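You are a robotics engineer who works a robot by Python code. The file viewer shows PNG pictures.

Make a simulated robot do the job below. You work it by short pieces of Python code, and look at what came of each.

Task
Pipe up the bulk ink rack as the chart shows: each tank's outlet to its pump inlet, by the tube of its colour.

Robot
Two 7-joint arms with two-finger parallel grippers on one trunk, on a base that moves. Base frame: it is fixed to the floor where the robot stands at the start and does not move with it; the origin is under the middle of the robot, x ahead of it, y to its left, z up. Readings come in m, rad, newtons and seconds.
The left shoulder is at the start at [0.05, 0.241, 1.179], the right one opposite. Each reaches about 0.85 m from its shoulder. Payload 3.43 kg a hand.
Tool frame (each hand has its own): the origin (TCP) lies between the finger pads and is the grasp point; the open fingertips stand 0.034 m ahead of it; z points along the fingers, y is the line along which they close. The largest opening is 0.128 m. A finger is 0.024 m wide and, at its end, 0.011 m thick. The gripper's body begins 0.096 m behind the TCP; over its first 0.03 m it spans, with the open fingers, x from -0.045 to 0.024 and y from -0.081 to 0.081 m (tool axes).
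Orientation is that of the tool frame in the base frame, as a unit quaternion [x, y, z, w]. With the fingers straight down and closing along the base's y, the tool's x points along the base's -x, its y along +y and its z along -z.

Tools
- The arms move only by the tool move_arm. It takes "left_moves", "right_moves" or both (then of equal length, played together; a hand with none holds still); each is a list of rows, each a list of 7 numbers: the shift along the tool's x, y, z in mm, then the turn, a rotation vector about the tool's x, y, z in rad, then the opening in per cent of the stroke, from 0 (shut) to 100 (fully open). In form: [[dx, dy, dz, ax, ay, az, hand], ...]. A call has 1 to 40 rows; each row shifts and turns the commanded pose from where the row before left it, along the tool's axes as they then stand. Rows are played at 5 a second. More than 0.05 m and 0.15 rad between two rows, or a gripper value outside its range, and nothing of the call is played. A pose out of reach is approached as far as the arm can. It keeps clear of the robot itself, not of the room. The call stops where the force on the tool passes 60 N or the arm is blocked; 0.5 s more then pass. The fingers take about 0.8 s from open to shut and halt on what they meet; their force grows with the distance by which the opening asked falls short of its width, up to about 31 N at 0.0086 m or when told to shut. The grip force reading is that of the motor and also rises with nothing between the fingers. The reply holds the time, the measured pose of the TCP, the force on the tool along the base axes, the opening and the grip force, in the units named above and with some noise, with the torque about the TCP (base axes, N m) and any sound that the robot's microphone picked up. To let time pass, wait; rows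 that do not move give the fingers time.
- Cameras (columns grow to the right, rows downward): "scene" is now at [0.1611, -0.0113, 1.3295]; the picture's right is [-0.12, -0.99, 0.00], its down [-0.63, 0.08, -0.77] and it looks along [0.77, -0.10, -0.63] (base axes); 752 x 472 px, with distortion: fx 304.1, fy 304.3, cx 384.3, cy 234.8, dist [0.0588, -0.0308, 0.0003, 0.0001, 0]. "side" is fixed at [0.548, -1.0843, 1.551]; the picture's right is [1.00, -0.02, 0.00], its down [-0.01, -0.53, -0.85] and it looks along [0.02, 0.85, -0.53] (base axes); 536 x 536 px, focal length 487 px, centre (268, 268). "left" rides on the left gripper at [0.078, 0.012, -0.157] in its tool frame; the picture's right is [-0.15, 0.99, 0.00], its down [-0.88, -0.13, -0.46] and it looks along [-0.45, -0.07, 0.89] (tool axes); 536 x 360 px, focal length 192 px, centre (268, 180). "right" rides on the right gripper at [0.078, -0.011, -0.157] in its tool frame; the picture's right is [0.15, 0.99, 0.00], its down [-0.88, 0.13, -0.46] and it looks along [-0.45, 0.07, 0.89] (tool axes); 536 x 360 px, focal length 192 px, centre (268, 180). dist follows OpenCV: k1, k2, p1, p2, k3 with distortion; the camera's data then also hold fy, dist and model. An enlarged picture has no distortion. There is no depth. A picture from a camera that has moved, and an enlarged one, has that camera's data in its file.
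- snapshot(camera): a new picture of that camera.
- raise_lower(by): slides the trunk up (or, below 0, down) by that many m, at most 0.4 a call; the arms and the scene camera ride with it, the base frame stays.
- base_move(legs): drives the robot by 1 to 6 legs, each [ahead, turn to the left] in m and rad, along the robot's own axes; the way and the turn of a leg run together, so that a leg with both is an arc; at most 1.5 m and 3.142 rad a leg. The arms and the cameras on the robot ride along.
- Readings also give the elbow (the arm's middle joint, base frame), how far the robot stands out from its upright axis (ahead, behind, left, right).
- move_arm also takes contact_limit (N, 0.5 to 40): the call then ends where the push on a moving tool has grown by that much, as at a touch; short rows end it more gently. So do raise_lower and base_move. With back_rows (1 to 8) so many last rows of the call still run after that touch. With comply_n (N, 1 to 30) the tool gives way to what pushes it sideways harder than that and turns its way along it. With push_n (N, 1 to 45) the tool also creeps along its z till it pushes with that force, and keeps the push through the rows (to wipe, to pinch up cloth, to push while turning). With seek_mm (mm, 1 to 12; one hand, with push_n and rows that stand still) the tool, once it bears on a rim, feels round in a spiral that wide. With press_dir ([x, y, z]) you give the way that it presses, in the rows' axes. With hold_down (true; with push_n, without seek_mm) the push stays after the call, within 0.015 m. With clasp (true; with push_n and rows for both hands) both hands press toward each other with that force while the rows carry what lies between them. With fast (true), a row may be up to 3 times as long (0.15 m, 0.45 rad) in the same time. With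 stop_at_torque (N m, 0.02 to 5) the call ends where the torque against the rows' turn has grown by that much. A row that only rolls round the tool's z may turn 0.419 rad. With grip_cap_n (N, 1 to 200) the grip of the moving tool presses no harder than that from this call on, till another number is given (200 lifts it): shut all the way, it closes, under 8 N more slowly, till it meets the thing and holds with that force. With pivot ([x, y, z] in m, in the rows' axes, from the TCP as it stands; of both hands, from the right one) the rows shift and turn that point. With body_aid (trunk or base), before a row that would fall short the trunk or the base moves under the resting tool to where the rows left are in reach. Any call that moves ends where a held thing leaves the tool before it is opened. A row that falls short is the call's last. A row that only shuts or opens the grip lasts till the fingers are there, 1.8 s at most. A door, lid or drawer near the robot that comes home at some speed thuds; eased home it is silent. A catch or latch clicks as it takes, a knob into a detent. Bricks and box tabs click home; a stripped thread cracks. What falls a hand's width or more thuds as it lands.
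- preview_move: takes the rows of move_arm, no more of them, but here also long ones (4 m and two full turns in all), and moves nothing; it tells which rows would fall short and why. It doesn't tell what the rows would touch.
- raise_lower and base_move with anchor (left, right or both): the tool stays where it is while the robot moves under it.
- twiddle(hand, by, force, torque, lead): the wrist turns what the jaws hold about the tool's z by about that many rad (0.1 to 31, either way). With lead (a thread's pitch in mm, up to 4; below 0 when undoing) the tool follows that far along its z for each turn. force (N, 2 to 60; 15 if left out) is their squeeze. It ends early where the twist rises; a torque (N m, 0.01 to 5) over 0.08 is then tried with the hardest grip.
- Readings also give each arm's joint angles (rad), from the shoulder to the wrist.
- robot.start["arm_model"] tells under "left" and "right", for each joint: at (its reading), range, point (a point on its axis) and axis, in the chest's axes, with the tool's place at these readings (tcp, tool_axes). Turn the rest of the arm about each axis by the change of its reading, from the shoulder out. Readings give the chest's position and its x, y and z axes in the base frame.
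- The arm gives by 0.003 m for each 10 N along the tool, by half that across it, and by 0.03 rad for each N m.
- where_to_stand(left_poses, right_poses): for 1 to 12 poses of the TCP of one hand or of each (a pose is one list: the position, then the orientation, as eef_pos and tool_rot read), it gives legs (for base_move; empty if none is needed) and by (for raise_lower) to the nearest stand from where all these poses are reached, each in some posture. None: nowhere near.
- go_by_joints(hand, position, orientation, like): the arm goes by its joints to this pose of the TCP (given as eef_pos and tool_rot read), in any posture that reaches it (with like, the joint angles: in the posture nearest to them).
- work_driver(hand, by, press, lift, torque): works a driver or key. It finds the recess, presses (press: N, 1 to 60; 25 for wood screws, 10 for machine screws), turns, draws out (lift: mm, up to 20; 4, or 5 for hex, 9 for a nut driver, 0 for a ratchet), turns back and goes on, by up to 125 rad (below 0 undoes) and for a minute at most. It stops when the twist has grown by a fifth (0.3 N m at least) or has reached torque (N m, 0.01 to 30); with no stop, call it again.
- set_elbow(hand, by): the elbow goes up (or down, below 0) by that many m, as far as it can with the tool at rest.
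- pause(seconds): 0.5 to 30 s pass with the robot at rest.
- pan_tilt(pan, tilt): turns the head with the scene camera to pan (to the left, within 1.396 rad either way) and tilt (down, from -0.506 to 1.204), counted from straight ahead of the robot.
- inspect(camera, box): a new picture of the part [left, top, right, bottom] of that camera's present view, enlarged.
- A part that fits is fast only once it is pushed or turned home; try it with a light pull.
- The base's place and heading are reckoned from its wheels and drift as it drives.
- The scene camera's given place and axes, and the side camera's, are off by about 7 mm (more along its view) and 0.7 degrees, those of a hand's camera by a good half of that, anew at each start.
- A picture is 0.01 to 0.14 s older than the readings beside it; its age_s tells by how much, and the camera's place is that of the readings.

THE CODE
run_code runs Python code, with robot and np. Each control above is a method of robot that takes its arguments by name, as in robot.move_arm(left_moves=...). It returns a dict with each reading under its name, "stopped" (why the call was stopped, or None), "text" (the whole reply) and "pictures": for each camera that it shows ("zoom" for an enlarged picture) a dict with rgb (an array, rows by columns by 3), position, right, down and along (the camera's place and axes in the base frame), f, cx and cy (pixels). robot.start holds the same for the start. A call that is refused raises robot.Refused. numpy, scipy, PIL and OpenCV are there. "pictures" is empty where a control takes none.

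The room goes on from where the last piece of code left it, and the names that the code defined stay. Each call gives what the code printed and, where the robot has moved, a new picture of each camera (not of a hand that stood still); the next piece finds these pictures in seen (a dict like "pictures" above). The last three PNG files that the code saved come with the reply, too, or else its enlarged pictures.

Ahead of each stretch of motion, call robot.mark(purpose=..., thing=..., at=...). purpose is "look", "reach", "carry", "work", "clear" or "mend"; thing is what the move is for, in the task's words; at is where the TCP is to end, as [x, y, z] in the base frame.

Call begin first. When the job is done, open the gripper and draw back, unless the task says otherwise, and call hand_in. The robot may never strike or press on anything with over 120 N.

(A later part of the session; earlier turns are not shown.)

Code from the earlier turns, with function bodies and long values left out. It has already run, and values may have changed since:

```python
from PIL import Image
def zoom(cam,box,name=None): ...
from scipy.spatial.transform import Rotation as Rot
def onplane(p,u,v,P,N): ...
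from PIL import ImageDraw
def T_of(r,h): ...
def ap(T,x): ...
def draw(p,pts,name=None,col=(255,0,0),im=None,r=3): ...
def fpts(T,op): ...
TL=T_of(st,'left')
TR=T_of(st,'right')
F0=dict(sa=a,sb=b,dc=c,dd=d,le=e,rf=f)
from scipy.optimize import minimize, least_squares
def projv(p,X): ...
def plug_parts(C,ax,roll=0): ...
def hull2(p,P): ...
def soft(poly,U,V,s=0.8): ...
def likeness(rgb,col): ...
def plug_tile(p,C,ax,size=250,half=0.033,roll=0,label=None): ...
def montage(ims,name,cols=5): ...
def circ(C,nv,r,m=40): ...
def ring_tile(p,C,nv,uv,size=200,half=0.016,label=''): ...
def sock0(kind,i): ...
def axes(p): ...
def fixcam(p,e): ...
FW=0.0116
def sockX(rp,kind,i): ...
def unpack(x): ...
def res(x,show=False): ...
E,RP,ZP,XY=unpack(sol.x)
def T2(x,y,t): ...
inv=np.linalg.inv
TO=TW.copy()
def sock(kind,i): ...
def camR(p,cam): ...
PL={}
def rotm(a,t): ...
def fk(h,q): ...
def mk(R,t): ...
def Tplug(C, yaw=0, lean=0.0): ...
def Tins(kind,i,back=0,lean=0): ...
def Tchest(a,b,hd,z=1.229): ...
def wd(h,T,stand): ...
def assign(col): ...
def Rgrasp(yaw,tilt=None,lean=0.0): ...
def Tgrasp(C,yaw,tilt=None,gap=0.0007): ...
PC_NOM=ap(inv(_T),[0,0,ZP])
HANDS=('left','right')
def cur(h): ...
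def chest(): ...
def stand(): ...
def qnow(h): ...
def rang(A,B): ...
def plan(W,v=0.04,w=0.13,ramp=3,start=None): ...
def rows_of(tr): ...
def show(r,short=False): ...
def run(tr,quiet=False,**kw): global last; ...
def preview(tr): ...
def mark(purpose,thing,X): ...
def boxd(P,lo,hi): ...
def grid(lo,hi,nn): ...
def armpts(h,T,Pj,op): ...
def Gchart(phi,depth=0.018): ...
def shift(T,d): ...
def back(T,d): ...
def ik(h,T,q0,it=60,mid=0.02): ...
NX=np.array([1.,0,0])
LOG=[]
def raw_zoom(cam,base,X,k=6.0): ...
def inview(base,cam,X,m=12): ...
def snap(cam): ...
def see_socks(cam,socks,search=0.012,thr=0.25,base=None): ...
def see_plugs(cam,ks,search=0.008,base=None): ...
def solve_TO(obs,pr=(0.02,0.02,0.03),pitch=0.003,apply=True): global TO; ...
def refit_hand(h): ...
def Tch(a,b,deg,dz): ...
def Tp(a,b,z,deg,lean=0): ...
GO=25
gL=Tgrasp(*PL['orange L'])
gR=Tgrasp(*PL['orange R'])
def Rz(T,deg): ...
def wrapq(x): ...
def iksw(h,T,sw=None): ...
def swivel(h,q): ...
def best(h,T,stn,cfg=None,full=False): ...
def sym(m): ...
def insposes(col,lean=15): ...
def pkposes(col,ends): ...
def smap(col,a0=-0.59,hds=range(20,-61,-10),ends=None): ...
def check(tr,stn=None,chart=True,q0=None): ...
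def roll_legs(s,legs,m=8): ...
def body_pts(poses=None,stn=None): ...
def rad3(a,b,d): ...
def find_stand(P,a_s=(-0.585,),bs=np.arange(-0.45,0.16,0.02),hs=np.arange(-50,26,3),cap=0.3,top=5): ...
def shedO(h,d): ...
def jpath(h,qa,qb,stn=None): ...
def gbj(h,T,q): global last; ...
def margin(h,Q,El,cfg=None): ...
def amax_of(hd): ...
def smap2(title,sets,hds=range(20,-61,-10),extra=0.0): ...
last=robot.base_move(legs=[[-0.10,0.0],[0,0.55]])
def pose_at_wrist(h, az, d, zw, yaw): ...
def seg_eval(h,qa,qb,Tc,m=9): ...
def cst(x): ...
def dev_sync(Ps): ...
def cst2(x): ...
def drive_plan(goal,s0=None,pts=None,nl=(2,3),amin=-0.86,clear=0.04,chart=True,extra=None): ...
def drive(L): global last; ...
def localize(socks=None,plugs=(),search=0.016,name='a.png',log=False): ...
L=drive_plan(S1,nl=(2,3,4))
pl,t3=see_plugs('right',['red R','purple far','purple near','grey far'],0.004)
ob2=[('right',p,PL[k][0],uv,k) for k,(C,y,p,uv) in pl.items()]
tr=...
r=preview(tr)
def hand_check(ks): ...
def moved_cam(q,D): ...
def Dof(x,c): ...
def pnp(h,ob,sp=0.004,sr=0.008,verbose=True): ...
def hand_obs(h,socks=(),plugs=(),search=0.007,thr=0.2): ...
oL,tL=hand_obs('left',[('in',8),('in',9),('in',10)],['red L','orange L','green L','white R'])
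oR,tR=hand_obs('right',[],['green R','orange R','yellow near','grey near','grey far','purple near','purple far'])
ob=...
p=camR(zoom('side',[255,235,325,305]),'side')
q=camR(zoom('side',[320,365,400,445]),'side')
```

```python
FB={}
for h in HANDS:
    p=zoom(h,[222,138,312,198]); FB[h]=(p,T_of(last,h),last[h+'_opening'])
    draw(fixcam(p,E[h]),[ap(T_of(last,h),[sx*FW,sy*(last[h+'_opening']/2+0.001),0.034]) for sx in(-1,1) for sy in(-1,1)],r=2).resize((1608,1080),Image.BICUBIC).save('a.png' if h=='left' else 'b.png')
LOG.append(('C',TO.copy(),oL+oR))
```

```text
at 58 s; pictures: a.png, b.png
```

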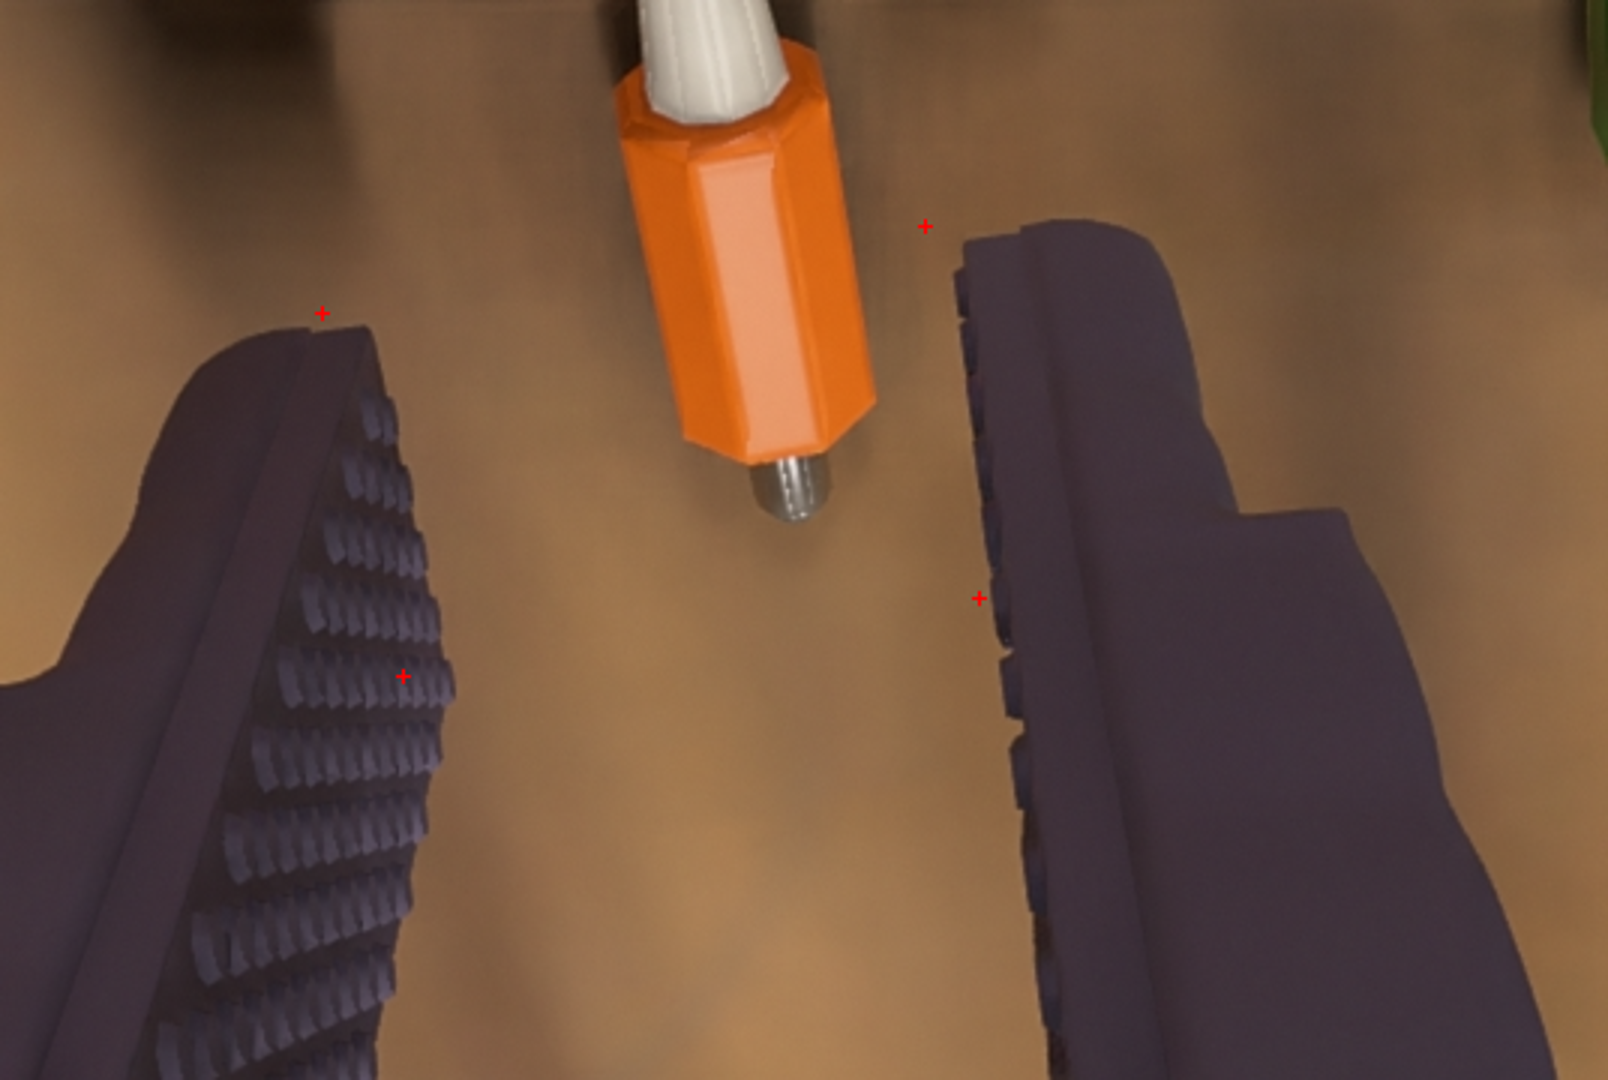

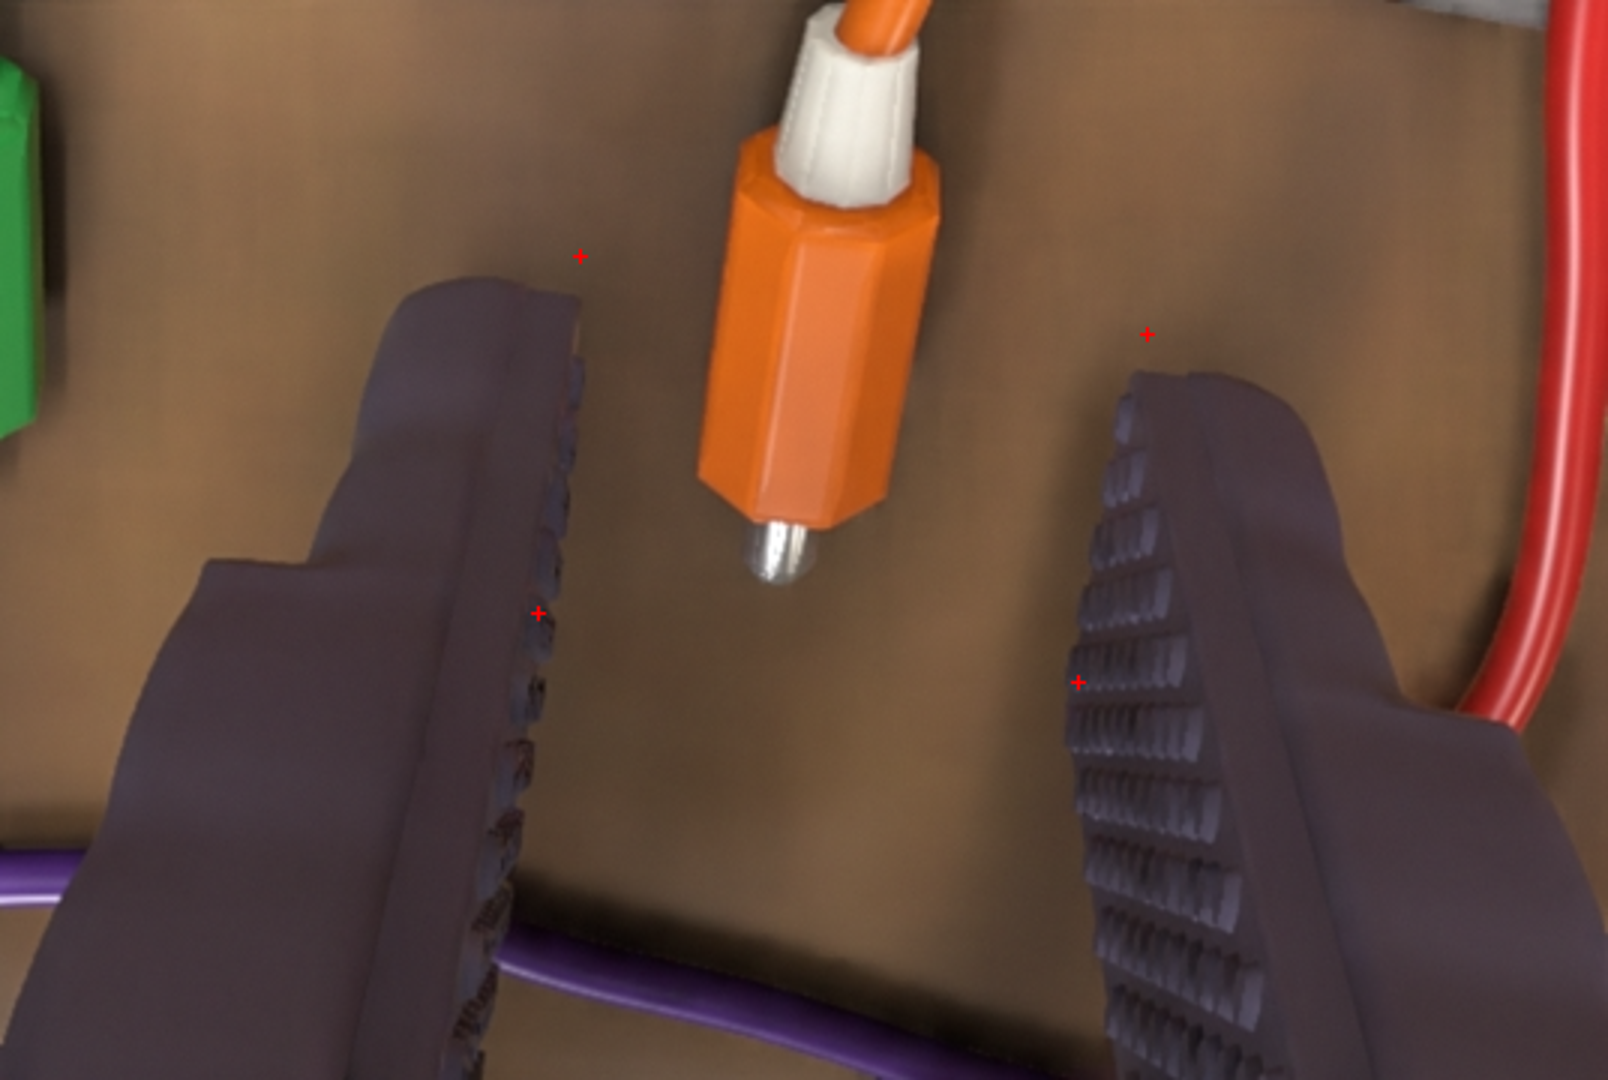

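```python
def Tcam(p): return mk(axes(p),p['position'])
for h,T0,p0 in (('left',TL,F0['left0']),('right',TR,F0['right0'])):
    for nm,T,p in (('start',T0,p0),('start full',T0,robot.start['pictures'][h]),('now zoom',FB[h][1],FB[h][0]),('now last',T_of(last,h),last['pictures'][h]),('seen',T_of(last,h),seen[h] if h in seen else last['pictures'][h])):
        D=inv(T)@Tcam(p); print(h,nm,(D[:3,3]*1e3).round(1),(Rot.from_matrix(D[:3,:3]).as_rotvec()).round(4))
r=robot.snapshot(camera='left'); print(r.keys()); print(r['text'])
```

```text
Traceback (most recent call last):
  File "code63", line 4, in <module>
    for nm,T,p in (('start',T0,p0),('start full',T0,robot.start['pictures'][h]),('now zoom',FB[h][1],FB[h][0]),('now last',T_of(last,h),last['pictures'][h]),('seen',T_of(last,h),seen[h] if h in seen else last['pictures'][h])):
                                                                                                                                        ~~~~~~~~~~~~~~~~^^^
KeyError: 'left'
at 58 s; pictures: none, as the robot has not moved
```

```python
for h,T0,p0 in (('left',TL,F0['left0']),('right',TR,F0['right0'])):
    for nm,T,p in (('start',T0,p0),('start full',T0,robot.start['pictures'][h]),('now zoom',FB[h][1],FB[h][0]),('snap',T_of(last,h),snap(h)),('snap',T_of(last,h),snap(h))):
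        D=inv(T)@Tcam(p); print(h,nm,(D[:3,3]*1e3).round(1),(Rot.from_matrix(D[:3,:3]).as_rotvec()).round(4))
r=robot.snapshot(camera='left'); print(r.keys()); print(r['text'])
```

```text
left start [  78.4   10.3 -157.9] [-0.35   -0.4061  1.6831]
left start full [  78.4   10.3 -157.9] [-0.35   -0.4061  1.6831]
left now zoom [  76.9   12.  -157.4] [-0.3502 -0.404   1.6822]
left snap [  76.9   12.  -157.4] [-0.3502 -0.404   1.6822]
left snap [  76.9   12.  -157.4] [-0.3502 -0.404   1.6822]
right start [  79.1  -12.2 -157.7] [-0.3929 -0.3362  1.3974]
right start full [  79.1  -12.2 -157.7] [-0.3929 -0.3362  1.3974]
right now zoom [  75.9  -11.8 -156.7] [-0.39   -0.335   1.3936]
right snap [  75.9  -11.8 -156.7] [-0.39   -0.335   1.3936]
right snap [  75.9  -11.8 -156.7] [-0.39   -0.335   1.3936]
dict_keys(['stopped', 'text', 'taken', 'pictures'])
taken
at 58 s; pictures: none, as the robot has not moved
```

```python
XN={'left':inv(TL)@Tcam(F0['left0']),'right':inv(TR)@Tcam(F0['right0'])}
XN['left'][:3,3]=[0.078,0.012,-0.157]; XN['right'][:3,3]=[0.078,-0.011,-0.157]
def with_pose(p,T):
    q=dict(p); q['position']=T[:3,3].copy(); q['right'],q['down'],q['along']=T[:3,0],T[:3,1],T[:3,2]; return q
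FC={'left':[(F0['left0'],1,-1,.1281,(196,77),1.5),(F0['left0'],-1,-1,.1281,(233,191),2),(F0['left1'],1,1,.1281,(140,59),1.5),(F0['left1'],-1,1,.1281,(141,184),2),
            (FB['left'][0],1,-1,FB['left'][2],(370/3,327/3),1),(FB['left'][0],1,1,FB['left'][2],(964/3,242/3),1)],
    'right':[(F0['right0'],1,-1,.1276,(264,80),1.5),(F0['right0'],-1,-1,.1276,(265,201),2),(F0['right1'],1,1,.1276,(229,87),1.5),(F0['right1'],-1,1,.1276,(194,194),2),
            (FB['right'][0],1,-1,FB['right'][2],(580/3,297/3),1),(FB['right'][0],1,1,FB['right'][2],(1132/3,372/3),1)]}
sets=[(h,To,[o for o in ob if o[0]==h]) for _,To,ob in LOG for h in HANDS if any(o[0]==h for o in ob)]
def ex(e): return mk(Rot.from_rotvec(e[3:]).as_matrix(),e[:3])
def rs(x,show=False):
    r=[]; dl,fw=x[12:14]; r+=[(dl-0.0008)/0.001,(fw-0.012)/0.0005]; X={}
    for i,h in enumerate(HANDS):
        e=x[6*i:6*i+6]; X[h]=XN[h]@ex(e); r+=list(e[:3]/0.005)+list(e[3:]/0.006)
        for p,sx,sy,op,uv,s in FC[h]:
            d=projv(with_pose(p,X[h]),[sx*fw,sy*(op/2+dl),0.034])-uv; r+=list(d/s)
            if show: print(h,d.round(1),end=' ')
    for j,(h,To,ob) in enumerate(sets):
        e=x[14+6*j:20+6*j]; r+=list(e[:3]/0.003)+list(e[3:]/0.004)
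        for _,p,Xp,uv,nm in ob:
            q=with_pose(p,inv(To)@Tcam(p)@inv(XN[h])@ex(e)@X[h]); d=np.linalg.norm(Xp-q['position']); r+=list((projv(q,Xp)-uv)/(q['f']/((Xp-q['position'])@q['along']))/(0.0002+0.0008*d))
    return np.array(r)
x0=np.zeros(14+6*len(sets)); x0[12:14]=0.0008,0.012
s=least_squares(rs,x0,x_scale=0.001,loss='soft_l1'); rs(s.x,True); sd=np.sqrt(np.diag(inv(s.jac.T@s.jac)))
print(); print(s.x[:14]*1e3); print(sd[:14]*1e3); print((s.x[14:]*1e3).reshape(-1,6).round(1),[a[0] for a in sets])
HX={h:XN[h]@ex(s.x[6*i:6*i+6]) for i,h in enumerate(HANDS)}; DLT,FW=s.x[12:14]
_zoom0=zoom; _camR0=camR
def zoom(cam,box,name=None):
    p=dict(_zoom0(cam,box,name))
    if cam in HANDS: p['tcp']=T_of(last,cam)
    return p
def camR(p,cam):
    if cam in HANDS: return with_pose(p,inv(TO)@p.get('tcp',T_of(last,cam))@HX[cam])
    return _camR0(p,cam)
DL=pnp('left',oL); DR=pnp('right',oR)
p=camR(zoom('side',[255,235,325,305]),'side'); q=camR(zoom('side',[320,365,400,445]),'side')
def fpts(T,op): return [ap(T,[sx*FW,sy*(op/2+DLT),0.034]) for sx in(-1,1) for sy in(-1,1)]
montage([draw(p,fpts(DL@cur('left'),last['left_opening'])),draw(q,fpts(DR@cur('right'),last['right_opening']))],'b.png')
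```

```text
left [-1.3 -1.1] left [0.8 0.3] left [-0.5 -0.4] left [0.3 0.1] left [0.2 0.2] left [0.2 0.3] right [-0.2  1.6] right [-1.2 -1. ] right [-0.7 -1.2] right [0.9 1.3] right [0.3 0.3] right [ 0.1 -0.5] 
[ 5.6421 -0.4694  5.6171 -1.1075  6.0186  0.8151 -0.6804 -1.463  -5.1635  3.4517 -3.9063  5.2074  0.8099 11.5087]
[0.6108 0.6285 0.6731 3.0682 2.9055 1.7547 0.5671 0.6845 0.6994 3.1996 2.5753 2.0547 0.1206 0.121 ]
[[-2.   1.4  0.2  0.9 -0.6  0.8]
 [ 0.   0.3 -0.2  0.3  0.6  1.3]
 [ 0.1 -1.9  1.7 -0.9  1.6  0.2]
 [-0.2  2.4  0.6 -1.1 -0.2  1.9]
 [ 1.  -2.4  1.6 -1.4 -1.8 -3.1]
 [ 0.7  3.2  0.3 -0.6  1.   3.2]] ['left', 'right', 'left', 'right', 'left', 'right']
left true minus read: mm [ 2.1 -0.1 -1.2] +- [0.4 0.4 0.2] mrad [5. 2. 7.] res {'in8': [-0.5, -0.6], 'in9': [0.0, -0.0], 'in10': [0.2, 0.4], 'red L': [0.4, -0.6], 'orange L': [-0.7, 0.7], 'green L': [0.8, 2.1], 'white R': [-0.3, -2.0]}
right true minus read: mm [ 2.4 -1.2 -0.4] +- [0.3 0.3 0.2] mrad [ 4.  2. -0.] res {'green R': [-0.2, -0.5], 'orange R': [-0.1, -0.8], 'yellow near': [-0.6, -0.6], 'grey near': [0.6, 0.6], 'grey far': [-0.1, 0.2], 'purple near': [1.1, 1.0], 'purple far': [-0.3, 0.5]}
at 58 s; pictures: b.png
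```

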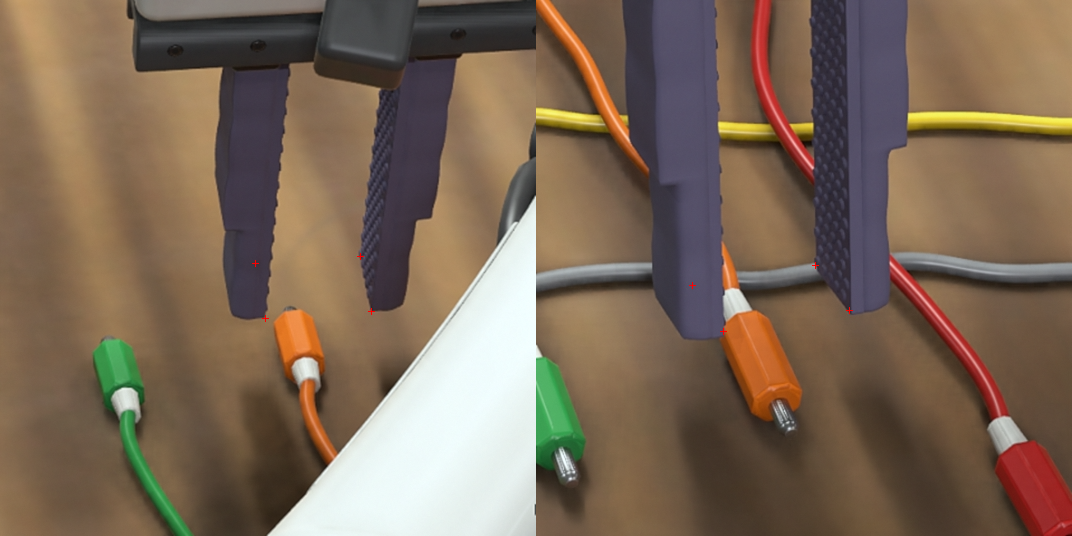

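```python
DD={'left':DL,'right':DR}
def to_read(h,T): return inv(DD[h])@T
def true(h): return DD[h]@cur(h)
tr=plan({h:[(shift(to_read(h,g),[0,0,0.012]),GO),(to_read(h,g),GO)] for h,g in(('left',gL),('right',gR))},v=0.009,ramp=2)
run(tr,contact_limit=4)
oL,tL=hand_obs('left',[('in',9),('in',10)],['red L','orange L','green L','white R'])
oR,tR=hand_obs('right',[],['green R','orange R','grey near','grey far','purple near','purple far'])
DD['left']=pnp('left',oL); DD['right']=pnp('right',oR)
for h,g in(('left',gL),('right',gR)): print(h,'true minus wanted mm',((true(h)[:3,3]-g[:3,3])*1e3).round(1),round(rang(true(h),g),4))
p=camR(zoom('side',[255,235,325,305]),'side'); q=camR(zoom('side',[320,375,400,455]),'side')
montage([draw(p,fpts(true('left'),last['left_opening'])),draw(q,fpts(true('right'),last['right_opening']))],'b.png')
montage([Image.fromarray(zoom(h,[222,138,312,198])['rgb']) for h in HANDS],'a.png')
```

```text
t 59.2 stopped: None stand [-0.5909 -0.1816 11.9855] chest z 1.2252
  left [-0.1628 -0.1019  0.9182] F [ 0.2604 -0.2494 -0.2   ] M [0.0214 0.0063 0.02  ] open 0.0327 grip 0.0 q [ 1.53 -0.04 -1.79  1.4   1.44 -1.63  2.74] elbow [-0.283  0.095  1.209]
  right [-0.1596 -0.5252  0.9181] F [-0.1619  0.2319  1.1   ] M [-0.0411 -0.0028  0.    ] open 0.0319 grip 0.1 q [ 0.68  1.28 -0.86  2.07 -2.04  1.79 -0.71] elbow [-0.362 -0.677  1.154]
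left true minus read: mm [ 2.8 -0.8 -1.1] +- [0.3 0.2 0.2] mrad [6. 0. 3.] res {'in9': [-0.1, -0.5], 'in10': [0.1, 0.5], 'red L': [0.0, -0.8], 'orange L': [-0.5, 0.4], 'green L': [1.0, 1.5], 'white R': [-0.4, -0.7]}
right true minus read: mm [ 2.3 -0.5 -1.3] +- [0.3 0.2 0.2] mrad [ 0.  1. -1.] res {'green R': [-0.2, -0.5], 'orange R': [0.3, -0.7], 'grey near': [-0.1, 0.3], 'grey far': [0.2, 0.3], 'purple near': [0.3, 0.6], 'purple far': [-0.4, 0.1]}
left true minus wanted mm [-1.1  1.7  0.9] 0.0052
right true minus wanted mm [ 0.1 -0.   0.6] 0.0063
at 59 s; pictures: scene, right, left, side, b.png, a.png
```

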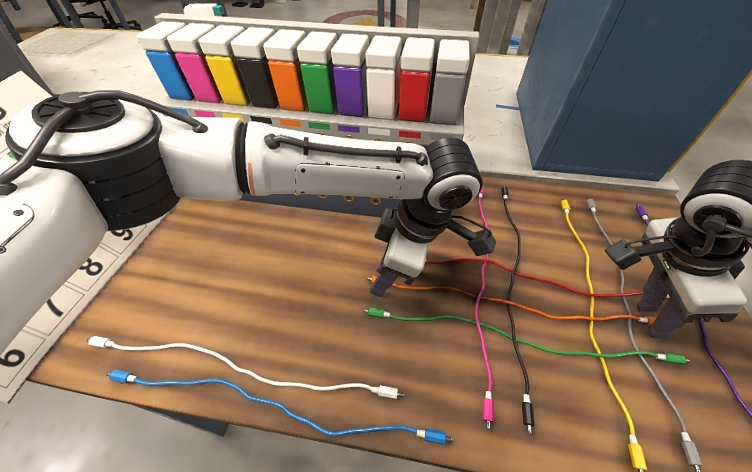

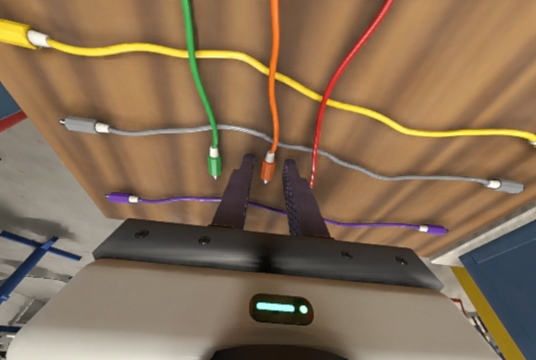

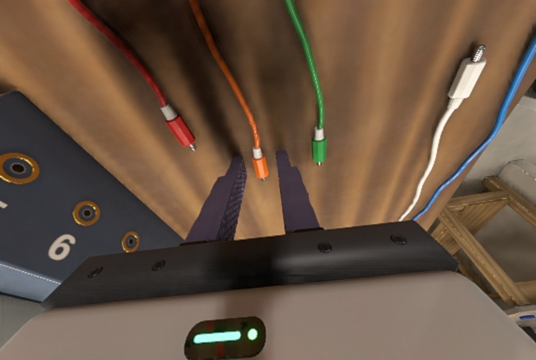

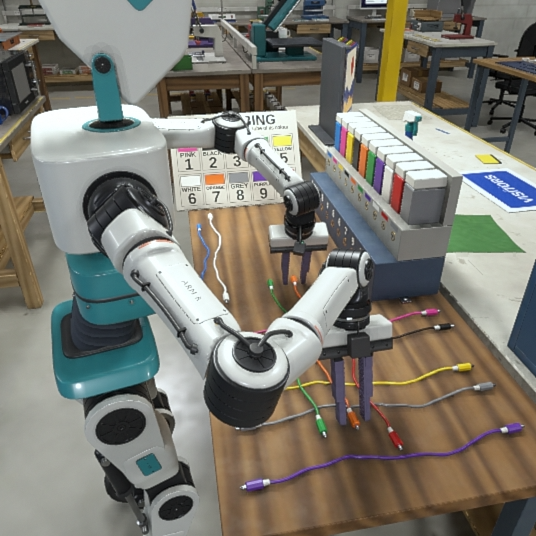

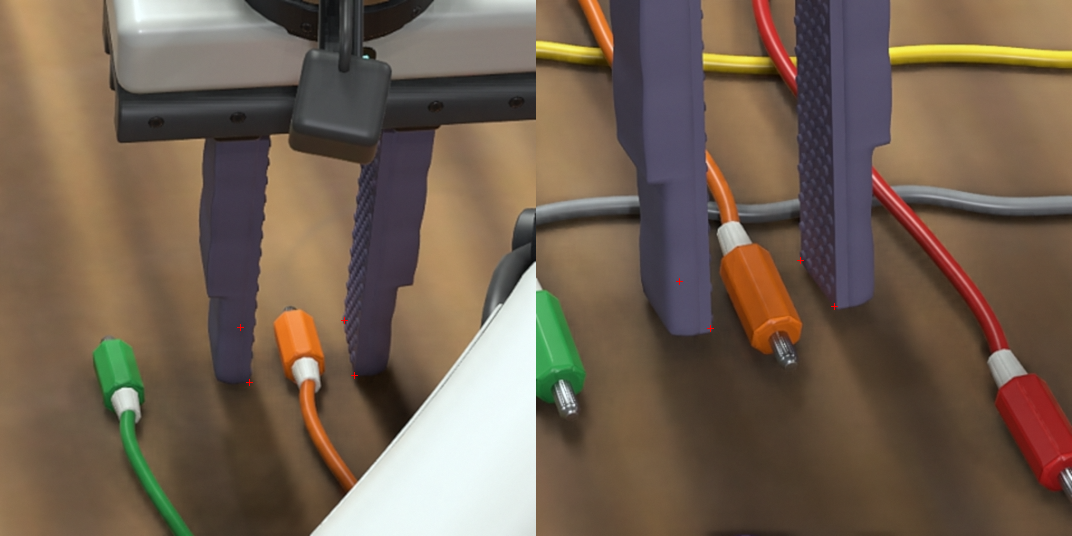

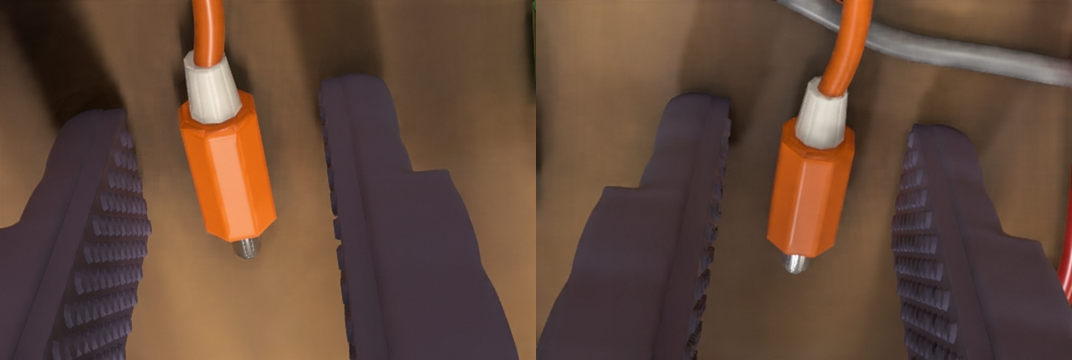

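```python
tr={}
for h,g in(('left',gL),('right',gR)):
    T=cur(h); T1=shift(T,g[:3,3]-true(h)[:3,3]+[0,0,-0.0002]); tr[h]=[(T,GO),(T1,20),(T1,0)]
run(tr)
HELD={'left':'orange L','right':'orange R'}; INH={}
def fit_inhand(h,free=(0,1,3),prior=None,tile=400):
    """plug pose in the tool frame from the hand camera; parameters: along, sideways, up (mm), yaw, pitch"""
    col=HELD[h].split()[0]; p=with_pose(zoom(h,[222,138,312,198]),HX[h]); C0,ax0=INH[h]
    up=np.cross(ax0,[0,1.,0]); up/=np.linalg.norm(up); up*=-np.sign(up[2]); sd=np.cross(up,ax0)
    def parts(x):
        C=C0+(x[0]*ax0+x[1]*sd+x[2]*up)*1e-3; ax=rotm(up,x[3]*0.03)@rotm(sd,-x[4]*0.03)@ax0; s_=np.cross(up,ax); s_/=np.linalg.norm(s_); M=np.stack([ax,s_,np.cross(ax,s_)],1)
        return C,ax,[P@M.T+C for P in plug_parts([0,0,0],NX)]
    c=projv(p,C0); u0,u1,v0,v1=int(c[0]-75),int(c[0]+75),max(0,int(c[1]-160)),min(360,int(c[1]+125)); rgb=np.ascontiguousarray(p['rgb'][v0:v1,u0:u1])
    Lk=likeness(rgb,col)*2-1; Lw=likeness(rgb,'white')*2-1; V,U=np.mgrid[v0:v1,u0:u1]+0.5
    def full(y): x=np.zeros(5); x[list(free)]=y; return x
    def cost(y):
        C,ax,(b,o,t)=parts(full(y)); mo=soft(hull2(p,o),U,V,0.8); mb=soft(hull2(p,b),U,V,0.8)*(1-mo); return -float((mb*Lk).sum()+(mo*Lw).sum())
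    k=len(free); r=minimize(cost,np.zeros(k),method='Nelder-Mead',options=dict(initial_simplex=np.vstack([np.zeros(k),np.eye(k)*1.2]),xatol=0.03,fatol=0.5)); x=full(r.x); C,ax,PP=parts(x)
    im=Image.fromarray(p['rgb']).resize((1072,720),Image.BICUBIC); d=ImageDraw.Draw(im)
    for P in PP: q=hull2(p,P)*2; d.line([tuple(z) for z in q]+[tuple(q[0])],fill=(0,255,255))
    print(h,'in hand: along %.1f side %.1f up %.1f mm, yaw %.1f pitch %.1f deg'%(x[0],x[1],x[2],np.degrees(x[3]*.03),np.degrees(x[4]*.03)),'C',(C*1e3).round(1))
    return C,ax,im.crop((int(2*c[0]-220),0,int(2*c[0]+220),720))
ims=[]
for h in HANDS:
    C,y=PL[HELD[h]]; Ci=ap(inv(true(h)),C); Ci[1]=0; ax=true(h)[:3,:3].T@[np.cos(y),np.sin(y),0]; ax[1]=0; INH[h]=(Ci,ax/np.linalg.norm(ax)); print(h,Ci,PC_NOM)
    C,ax,im=fit_inhand(h); ims.append(im); INH[h]=(C,ax)
montage(ims,'a.png')
```

```text
t 60.1 stopped: None stand [-0.5909 -0.1816 11.9855] chest z 1.2252
  left [-0.1605 -0.104   0.9159] F [ 0.011  -0.5098 -0.3   ] M [ 0.0295 -0.0052 -0.01  ] open 0.0127 grip 30.9 q [ 1.52 -0.05 -1.79  1.38  1.44 -1.63  2.73] elbow [-0.286  0.093  1.207]
  right [-0.1594 -0.5249  0.9157] F [ 0.4223 -0.4813  0.    ] M [-0.0411 -0.0028 -0.02  ] open 0.0125 grip 31.3 q [ 0.68  1.28 -0.86  2.07 -2.04  1.79 -0.71] elbow [-0.362 -0.677  1.154]
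left [-0.0038  0.      0.0315] [-0.0031  0.      0.0327]
left in hand: along -1.2 side -1.7 up 0.0 mm, yaw -5.4 pitch 0.0 deg C [-2.6 -1.7 31.1]
right [-0.0039  0.      0.0311] [-0.0031  0.      0.0327]
right in hand: along -1.2 side 0.6 up 0.0 mm, yaw 2.4 pitch 0.0 deg C [-2.8  0.6 30.7]
at 60 s; pictures: scene, right, left, side, a.png
```

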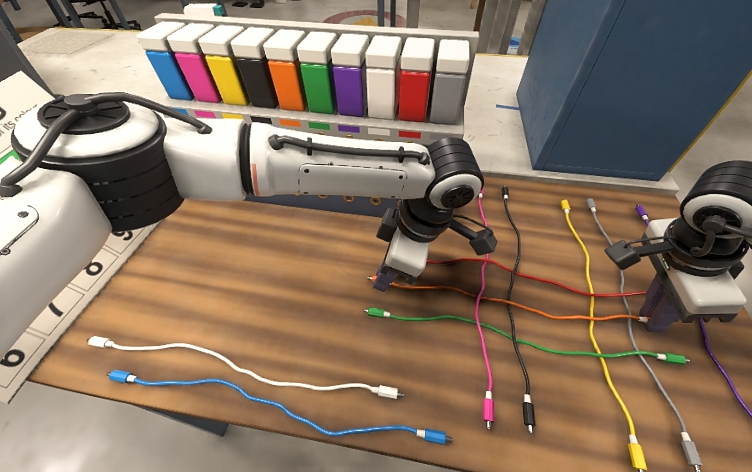

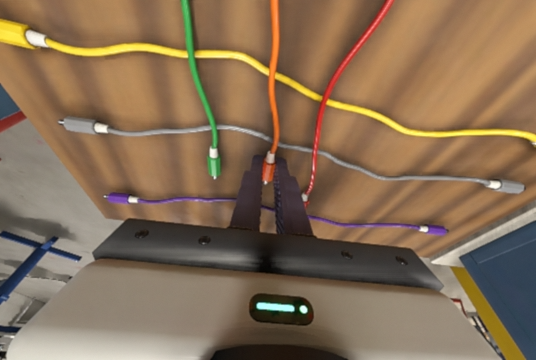

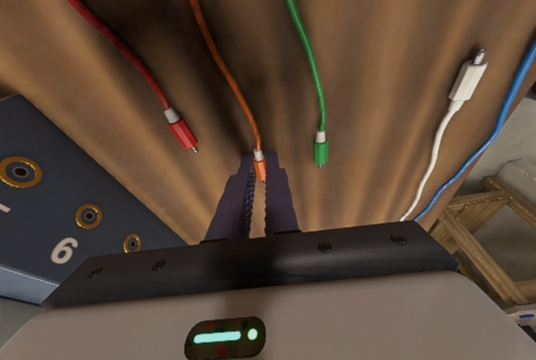

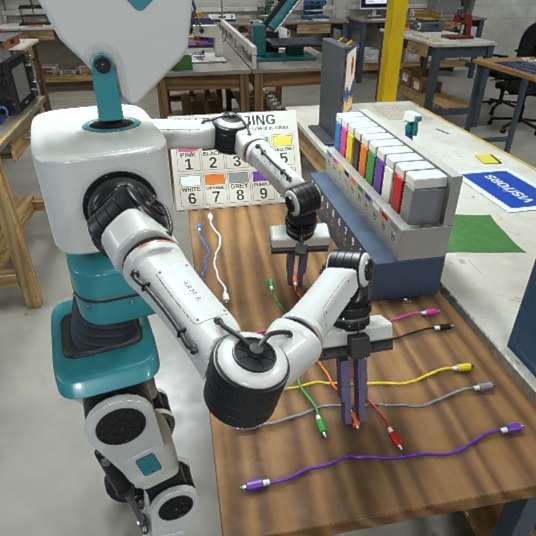

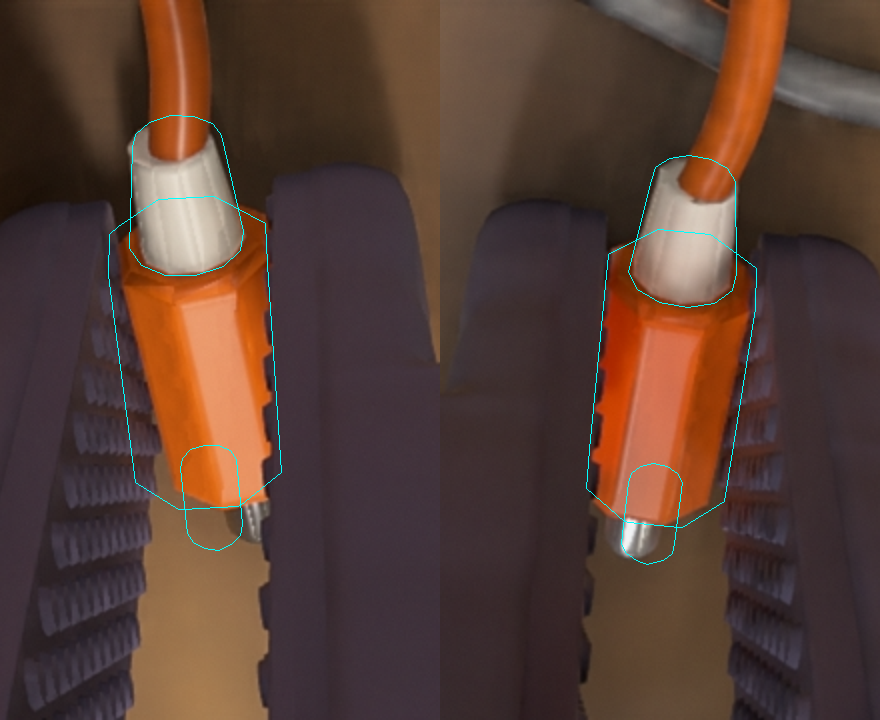

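```python
def fit_inhand(h,free=(0,)):
    col=HELD[h].split()[0]; p=with_pose(zoom(h,[222,138,312,198]),HX[h]); C0,ax0=INH[h]
    up=np.cross(ax0,[0,1.,0]); up/=np.linalg.norm(up); up*=-np.sign(up[2]); sd=np.cross(up,ax0)
    def parts(x):
        C=C0+(x[0]*ax0+x[1]*sd+x[2]*up)*1e-3; ax=rotm(up,x[3]*0.03)@rotm(sd,-x[4]*0.03)@ax0; s_=np.cross(up,ax); s_/=np.linalg.norm(s_); M=np.stack([ax,s_,np.cross(ax,s_)],1)
        return C,ax,[P@M.T+C for P in plug_parts([0,0,0],NX)]
    c=projv(p,C0); u0,u1,v0,v1=int(c[0]-75),int(c[0]+75),max(0,int(c[1]-160)),min(360,int(c[1]+125)); rgb=np.ascontiguousarray(p['rgb'][v0:v1,u0:u1])
    V,U=np.mgrid[v0:v1,u0:u1]+0.5; g=last[h+'_opening']/2; sgn=np.sign(HX[h][1,3])
    near=soft(hull2(p,grid([-.012,sgn*(g-0.0004),-.04],[.012,sgn*(g+.011),.034],(2,2,2))),U,V,0.8)
    Lk=(likeness(rgb,col)*2-1)*(1-near); Lw=(likeness(rgb,'white')*2-1)*(1-near)
    if col in('black','purple'): Lk*=0.15
    def full(y): x=np.zeros(5); x[list(free)]=y; return x
    def cost(y):
        C,ax,(b,o,t)=parts(full(y)); mo=soft(hull2(p,o),U,V,0.8); mb=soft(hull2(p,b),U,V,0.8)*(1-mo); return -float((mb*Lk).sum()+(mo*Lw).sum())
    k=len(free); r=minimize(cost,np.zeros(k),method='Nelder-Mead',options=dict(initial_simplex=np.vstack([np.zeros(k),np.eye(k)*1.2]),xatol=0.03,fatol=0.5)); x=full(r.x); C,ax,PP=parts(x)
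    im=Image.fromarray(p['rgb']).resize((1072,720),Image.BICUBIC); d=ImageDraw.Draw(im)
    for P in PP: q=hull2(p,P)*2; d.line([tuple(z) for z in q]+[tuple(q[0])],fill=(0,255,255))
    print(h,'in hand: along %.1f side %.1f up %.1f mm, yaw %.1f pitch %.1f deg'%(x[0],x[1],x[2],np.degrees(x[3]*.03),np.degrees(x[4]*.03)),'C',(C*1e3).round(1))
    return C,ax,im.crop((int(2*c[0]-220),0,int(2*c[0]+220),720))
def record_grasp():
    ims=[]
    for h in HANDS:
        C,y=PL[HELD[h]]; Ci=ap(inv(true(h)),C); Ci[1]=0; ax=true(h)[:3,:3].T@[np.cos(y),np.sin(y),0]; ax[1]=0; INH[h]=(Ci,ax/np.linalg.norm(ax))
        C,ax,im=fit_inhand(h); ims.append(im); INH[h]=(C,ax)
    montage(ims,'a.png')
record_grasp()
for h in HANDS: fit_inhand(h,(0,1,4))
mark('carry','orange tube',sock('in',7)-[0.03,0,-0.03])
tr=plan({'left':[(shift(cur('left'),[0,-0.004,0.05]),0)],'right':[(shift(cur('right'),[0,0.004,0.05]),0)]},v=0.02)
run(tr);
```

```text
left in hand: along -0.9 side 0.0 up 0.0 mm, yaw 0.0 pitch 0.0 deg C [-3.   0.  31.2]
right in hand: along -1.1 side 0.0 up 0.0 mm, yaw 0.0 pitch 0.0 deg C [-2.9  0.  30.7]
left in hand: along -0.0 side 0.3 up 0.0 mm, yaw 0.0 pitch 0.2 deg C [-3.   0.3 31.2]
right in hand: along -0.4 side -0.4 up 0.0 mm, yaw 0.0 pitch -2.0 deg C [-2.5 -0.4 30.6]
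t 61.7 stopped: None stand [-0.5909 -0.1816 11.9855] chest z 1.2252
  left [-0.16   -0.1076  0.9679] F [ 0.3763 -0.1684  0.2   ] M [ 0.0197 -0.0035  0.03  ] open 0.0127 grip 31.0 q [ 1.6  -0.04 -1.71  1.4   1.5  -1.72  2.72] elbow [-0.282  0.096  1.23 ]
  right [-0.1573 -0.5222  0.967 ] F [ 0.3019  0.5558 -0.5   ] M [-0.0098  0.0017 -0.01  ] open 0.0124 grip 31.1 q [ 0.77  1.29 -0.79  2.11 -1.95  1.92 -0.71] elbow [-0.355 -0.679  1.164]
at 62 s; pictures: scene, right, left, side, a.png
```

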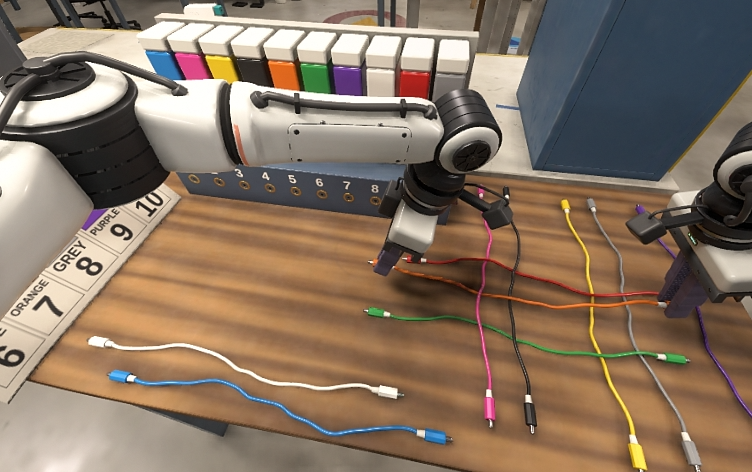

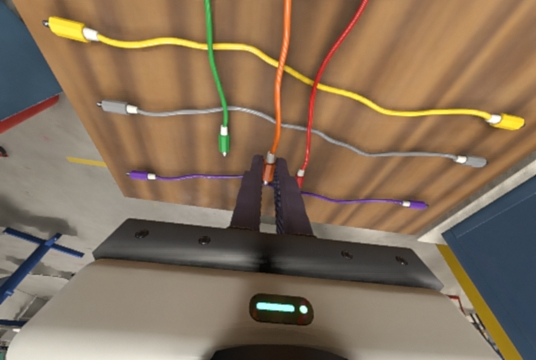

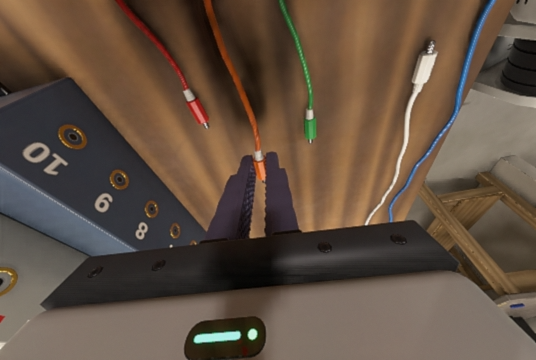

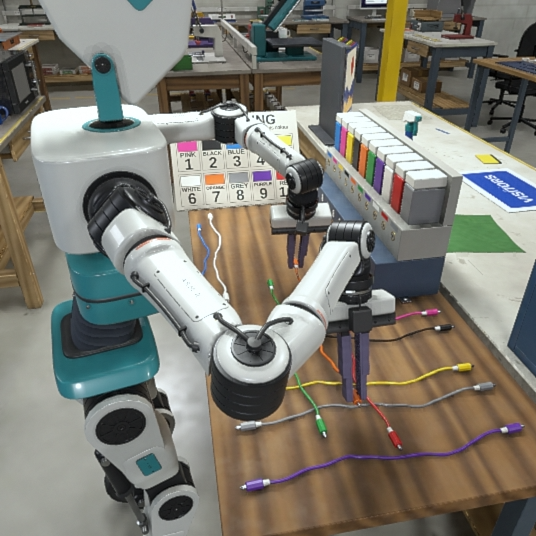

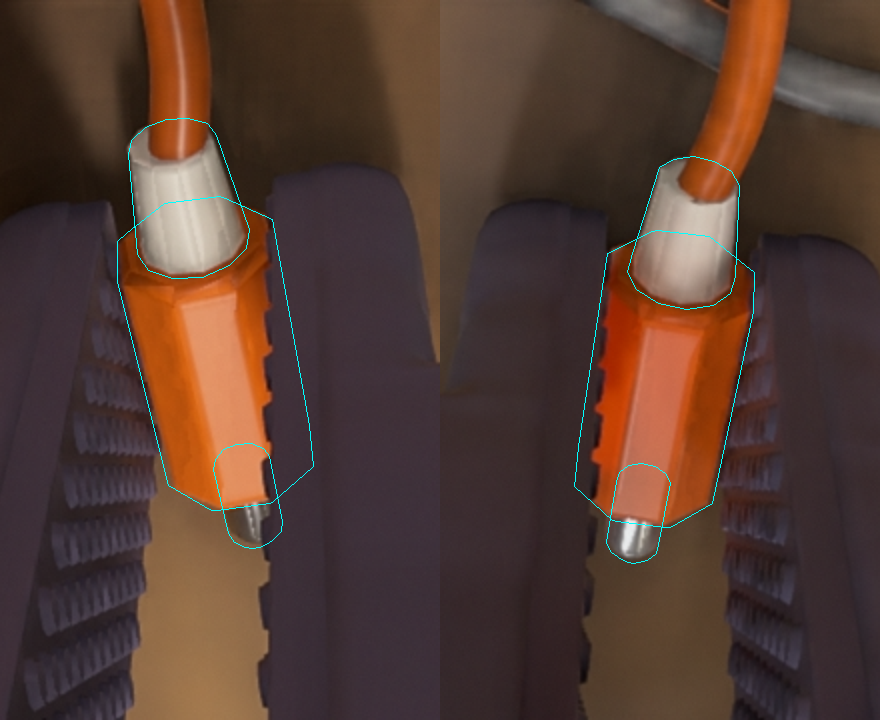

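```python
a=camR(zoom('scene',[420,240,620,366],'a.png'),'scene'); b=camR(zoom('left',[100,0,400,200],'b.png'),'left')
def shadow(): pass
for uv in [(450,284),(481,293),(515,300),(560,305),(600,306),(630,305)]:
    cs=camR(seen['scene'],'scene'); print(onplane(cs,*uv,[-0.158,0,0],NX))
```

```text
[-0.158  -0.2135  0.9074]
[-0.158  -0.2678  0.8935]
[-0.158  -0.325   0.8875]
[-0.158  -0.3938  0.8931]
[-0.158  -0.4469  0.9079]
[-0.158  -0.4817  0.923 ]
at 62 s; pictures: a.png, b.png
```

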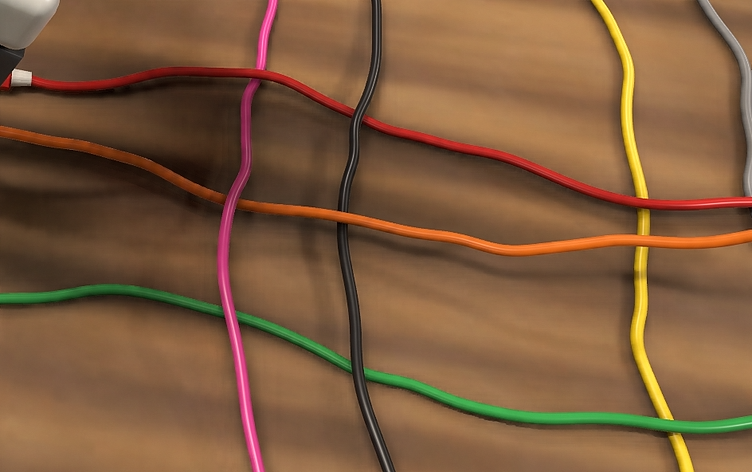

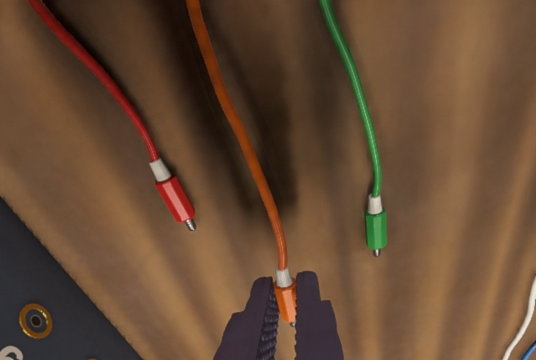

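```python
run(plan({'left':[(shift(cur('left'),[0,0.004,0.014]),0)],'right':[(shift(cur('right'),[0,-0.004,0.014]),0)]},v=0.012,ramp=1),quiet=True)
drive([[-0.22,0]]);
```

```text
t 64.5 stopped: None stand [-0.7985 -0.223  11.8709] chest z 1.2259
  left [-0.3734 -0.1473  0.9803] F [-0.5273 -0.1095 -0.5   ] M [-0.0365 -0.0341  0.01  ] open 0.0127 grip 31.1 
  right [-0.3702 -0.5673  0.9782] F [ 0.2209  0.6717 -0.2   ] M [-0.0116 -0.0081 -0.02  ] open 0.0124 grip 31.3
at 65 s; pictures: scene, right, left, side
```

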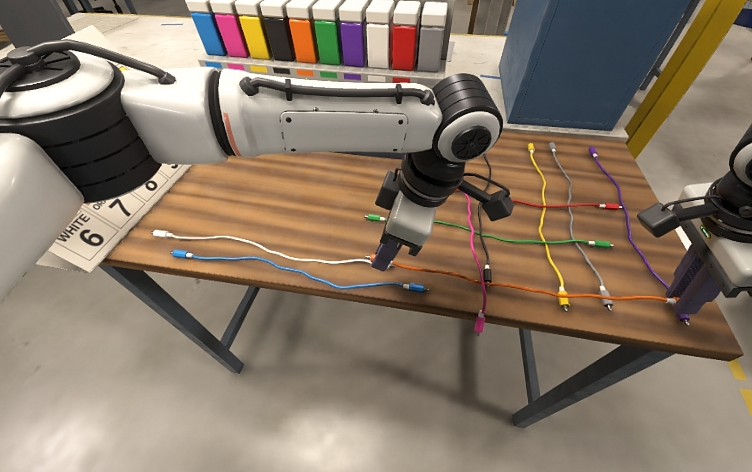

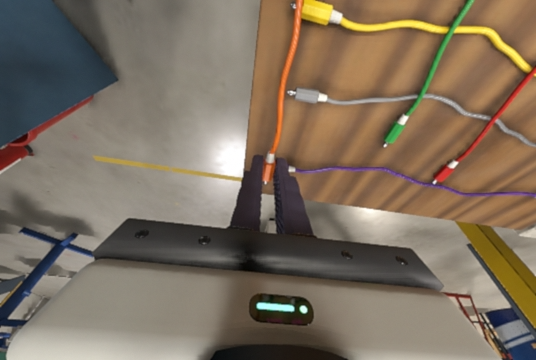

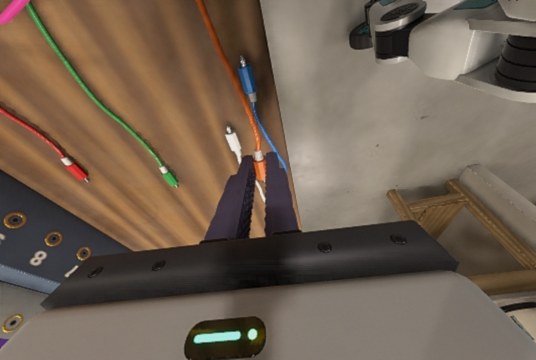

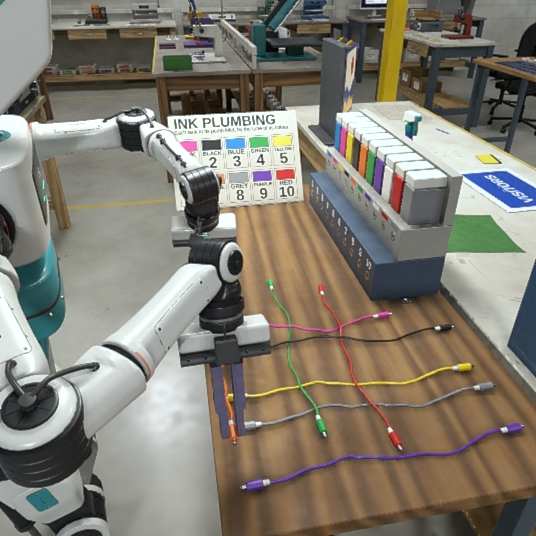

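```python
localize([],['white L','blue L','blue R','green L','green R','red R','yellow far','grey far','purple far','grey near'],0.012,None)
a=camR(zoom('scene',[400,230,600,356],'a.png'),'scene'); b=camR(zoom('side',[180,270,420,400],'b.png'),'side'); c=zoom('left',[0,0,300,200],'c.png')
print(cur('left')[:3,3],cur('right')[:3,3])
```

```text
rack shift mm [-0.1  0.4] deg 0.02 pitch 0.0006 res mm {'white L': [-0.6, -0.0], 'blue L': [-0.5, -0.3], 'blue R': [0.3, -0.7], 'green L': [0.2, 0.0], 'green R': [-0.0, -0.2], 'red R': [-0.9, -0.4], 'yellow far': [0.0, 0.4], 'grey far': [0.1, 0.1], 'purple far': [0.2, 0.5], 'grey near': [0.9, 0.0]}
stand [-0.7985 -0.2232 11.8522]
[-0.3733 -0.1476  0.9803] [-0.3703 -0.5676  0.9782]
at 66 s; pictures: a.png, b.png, c.png
```

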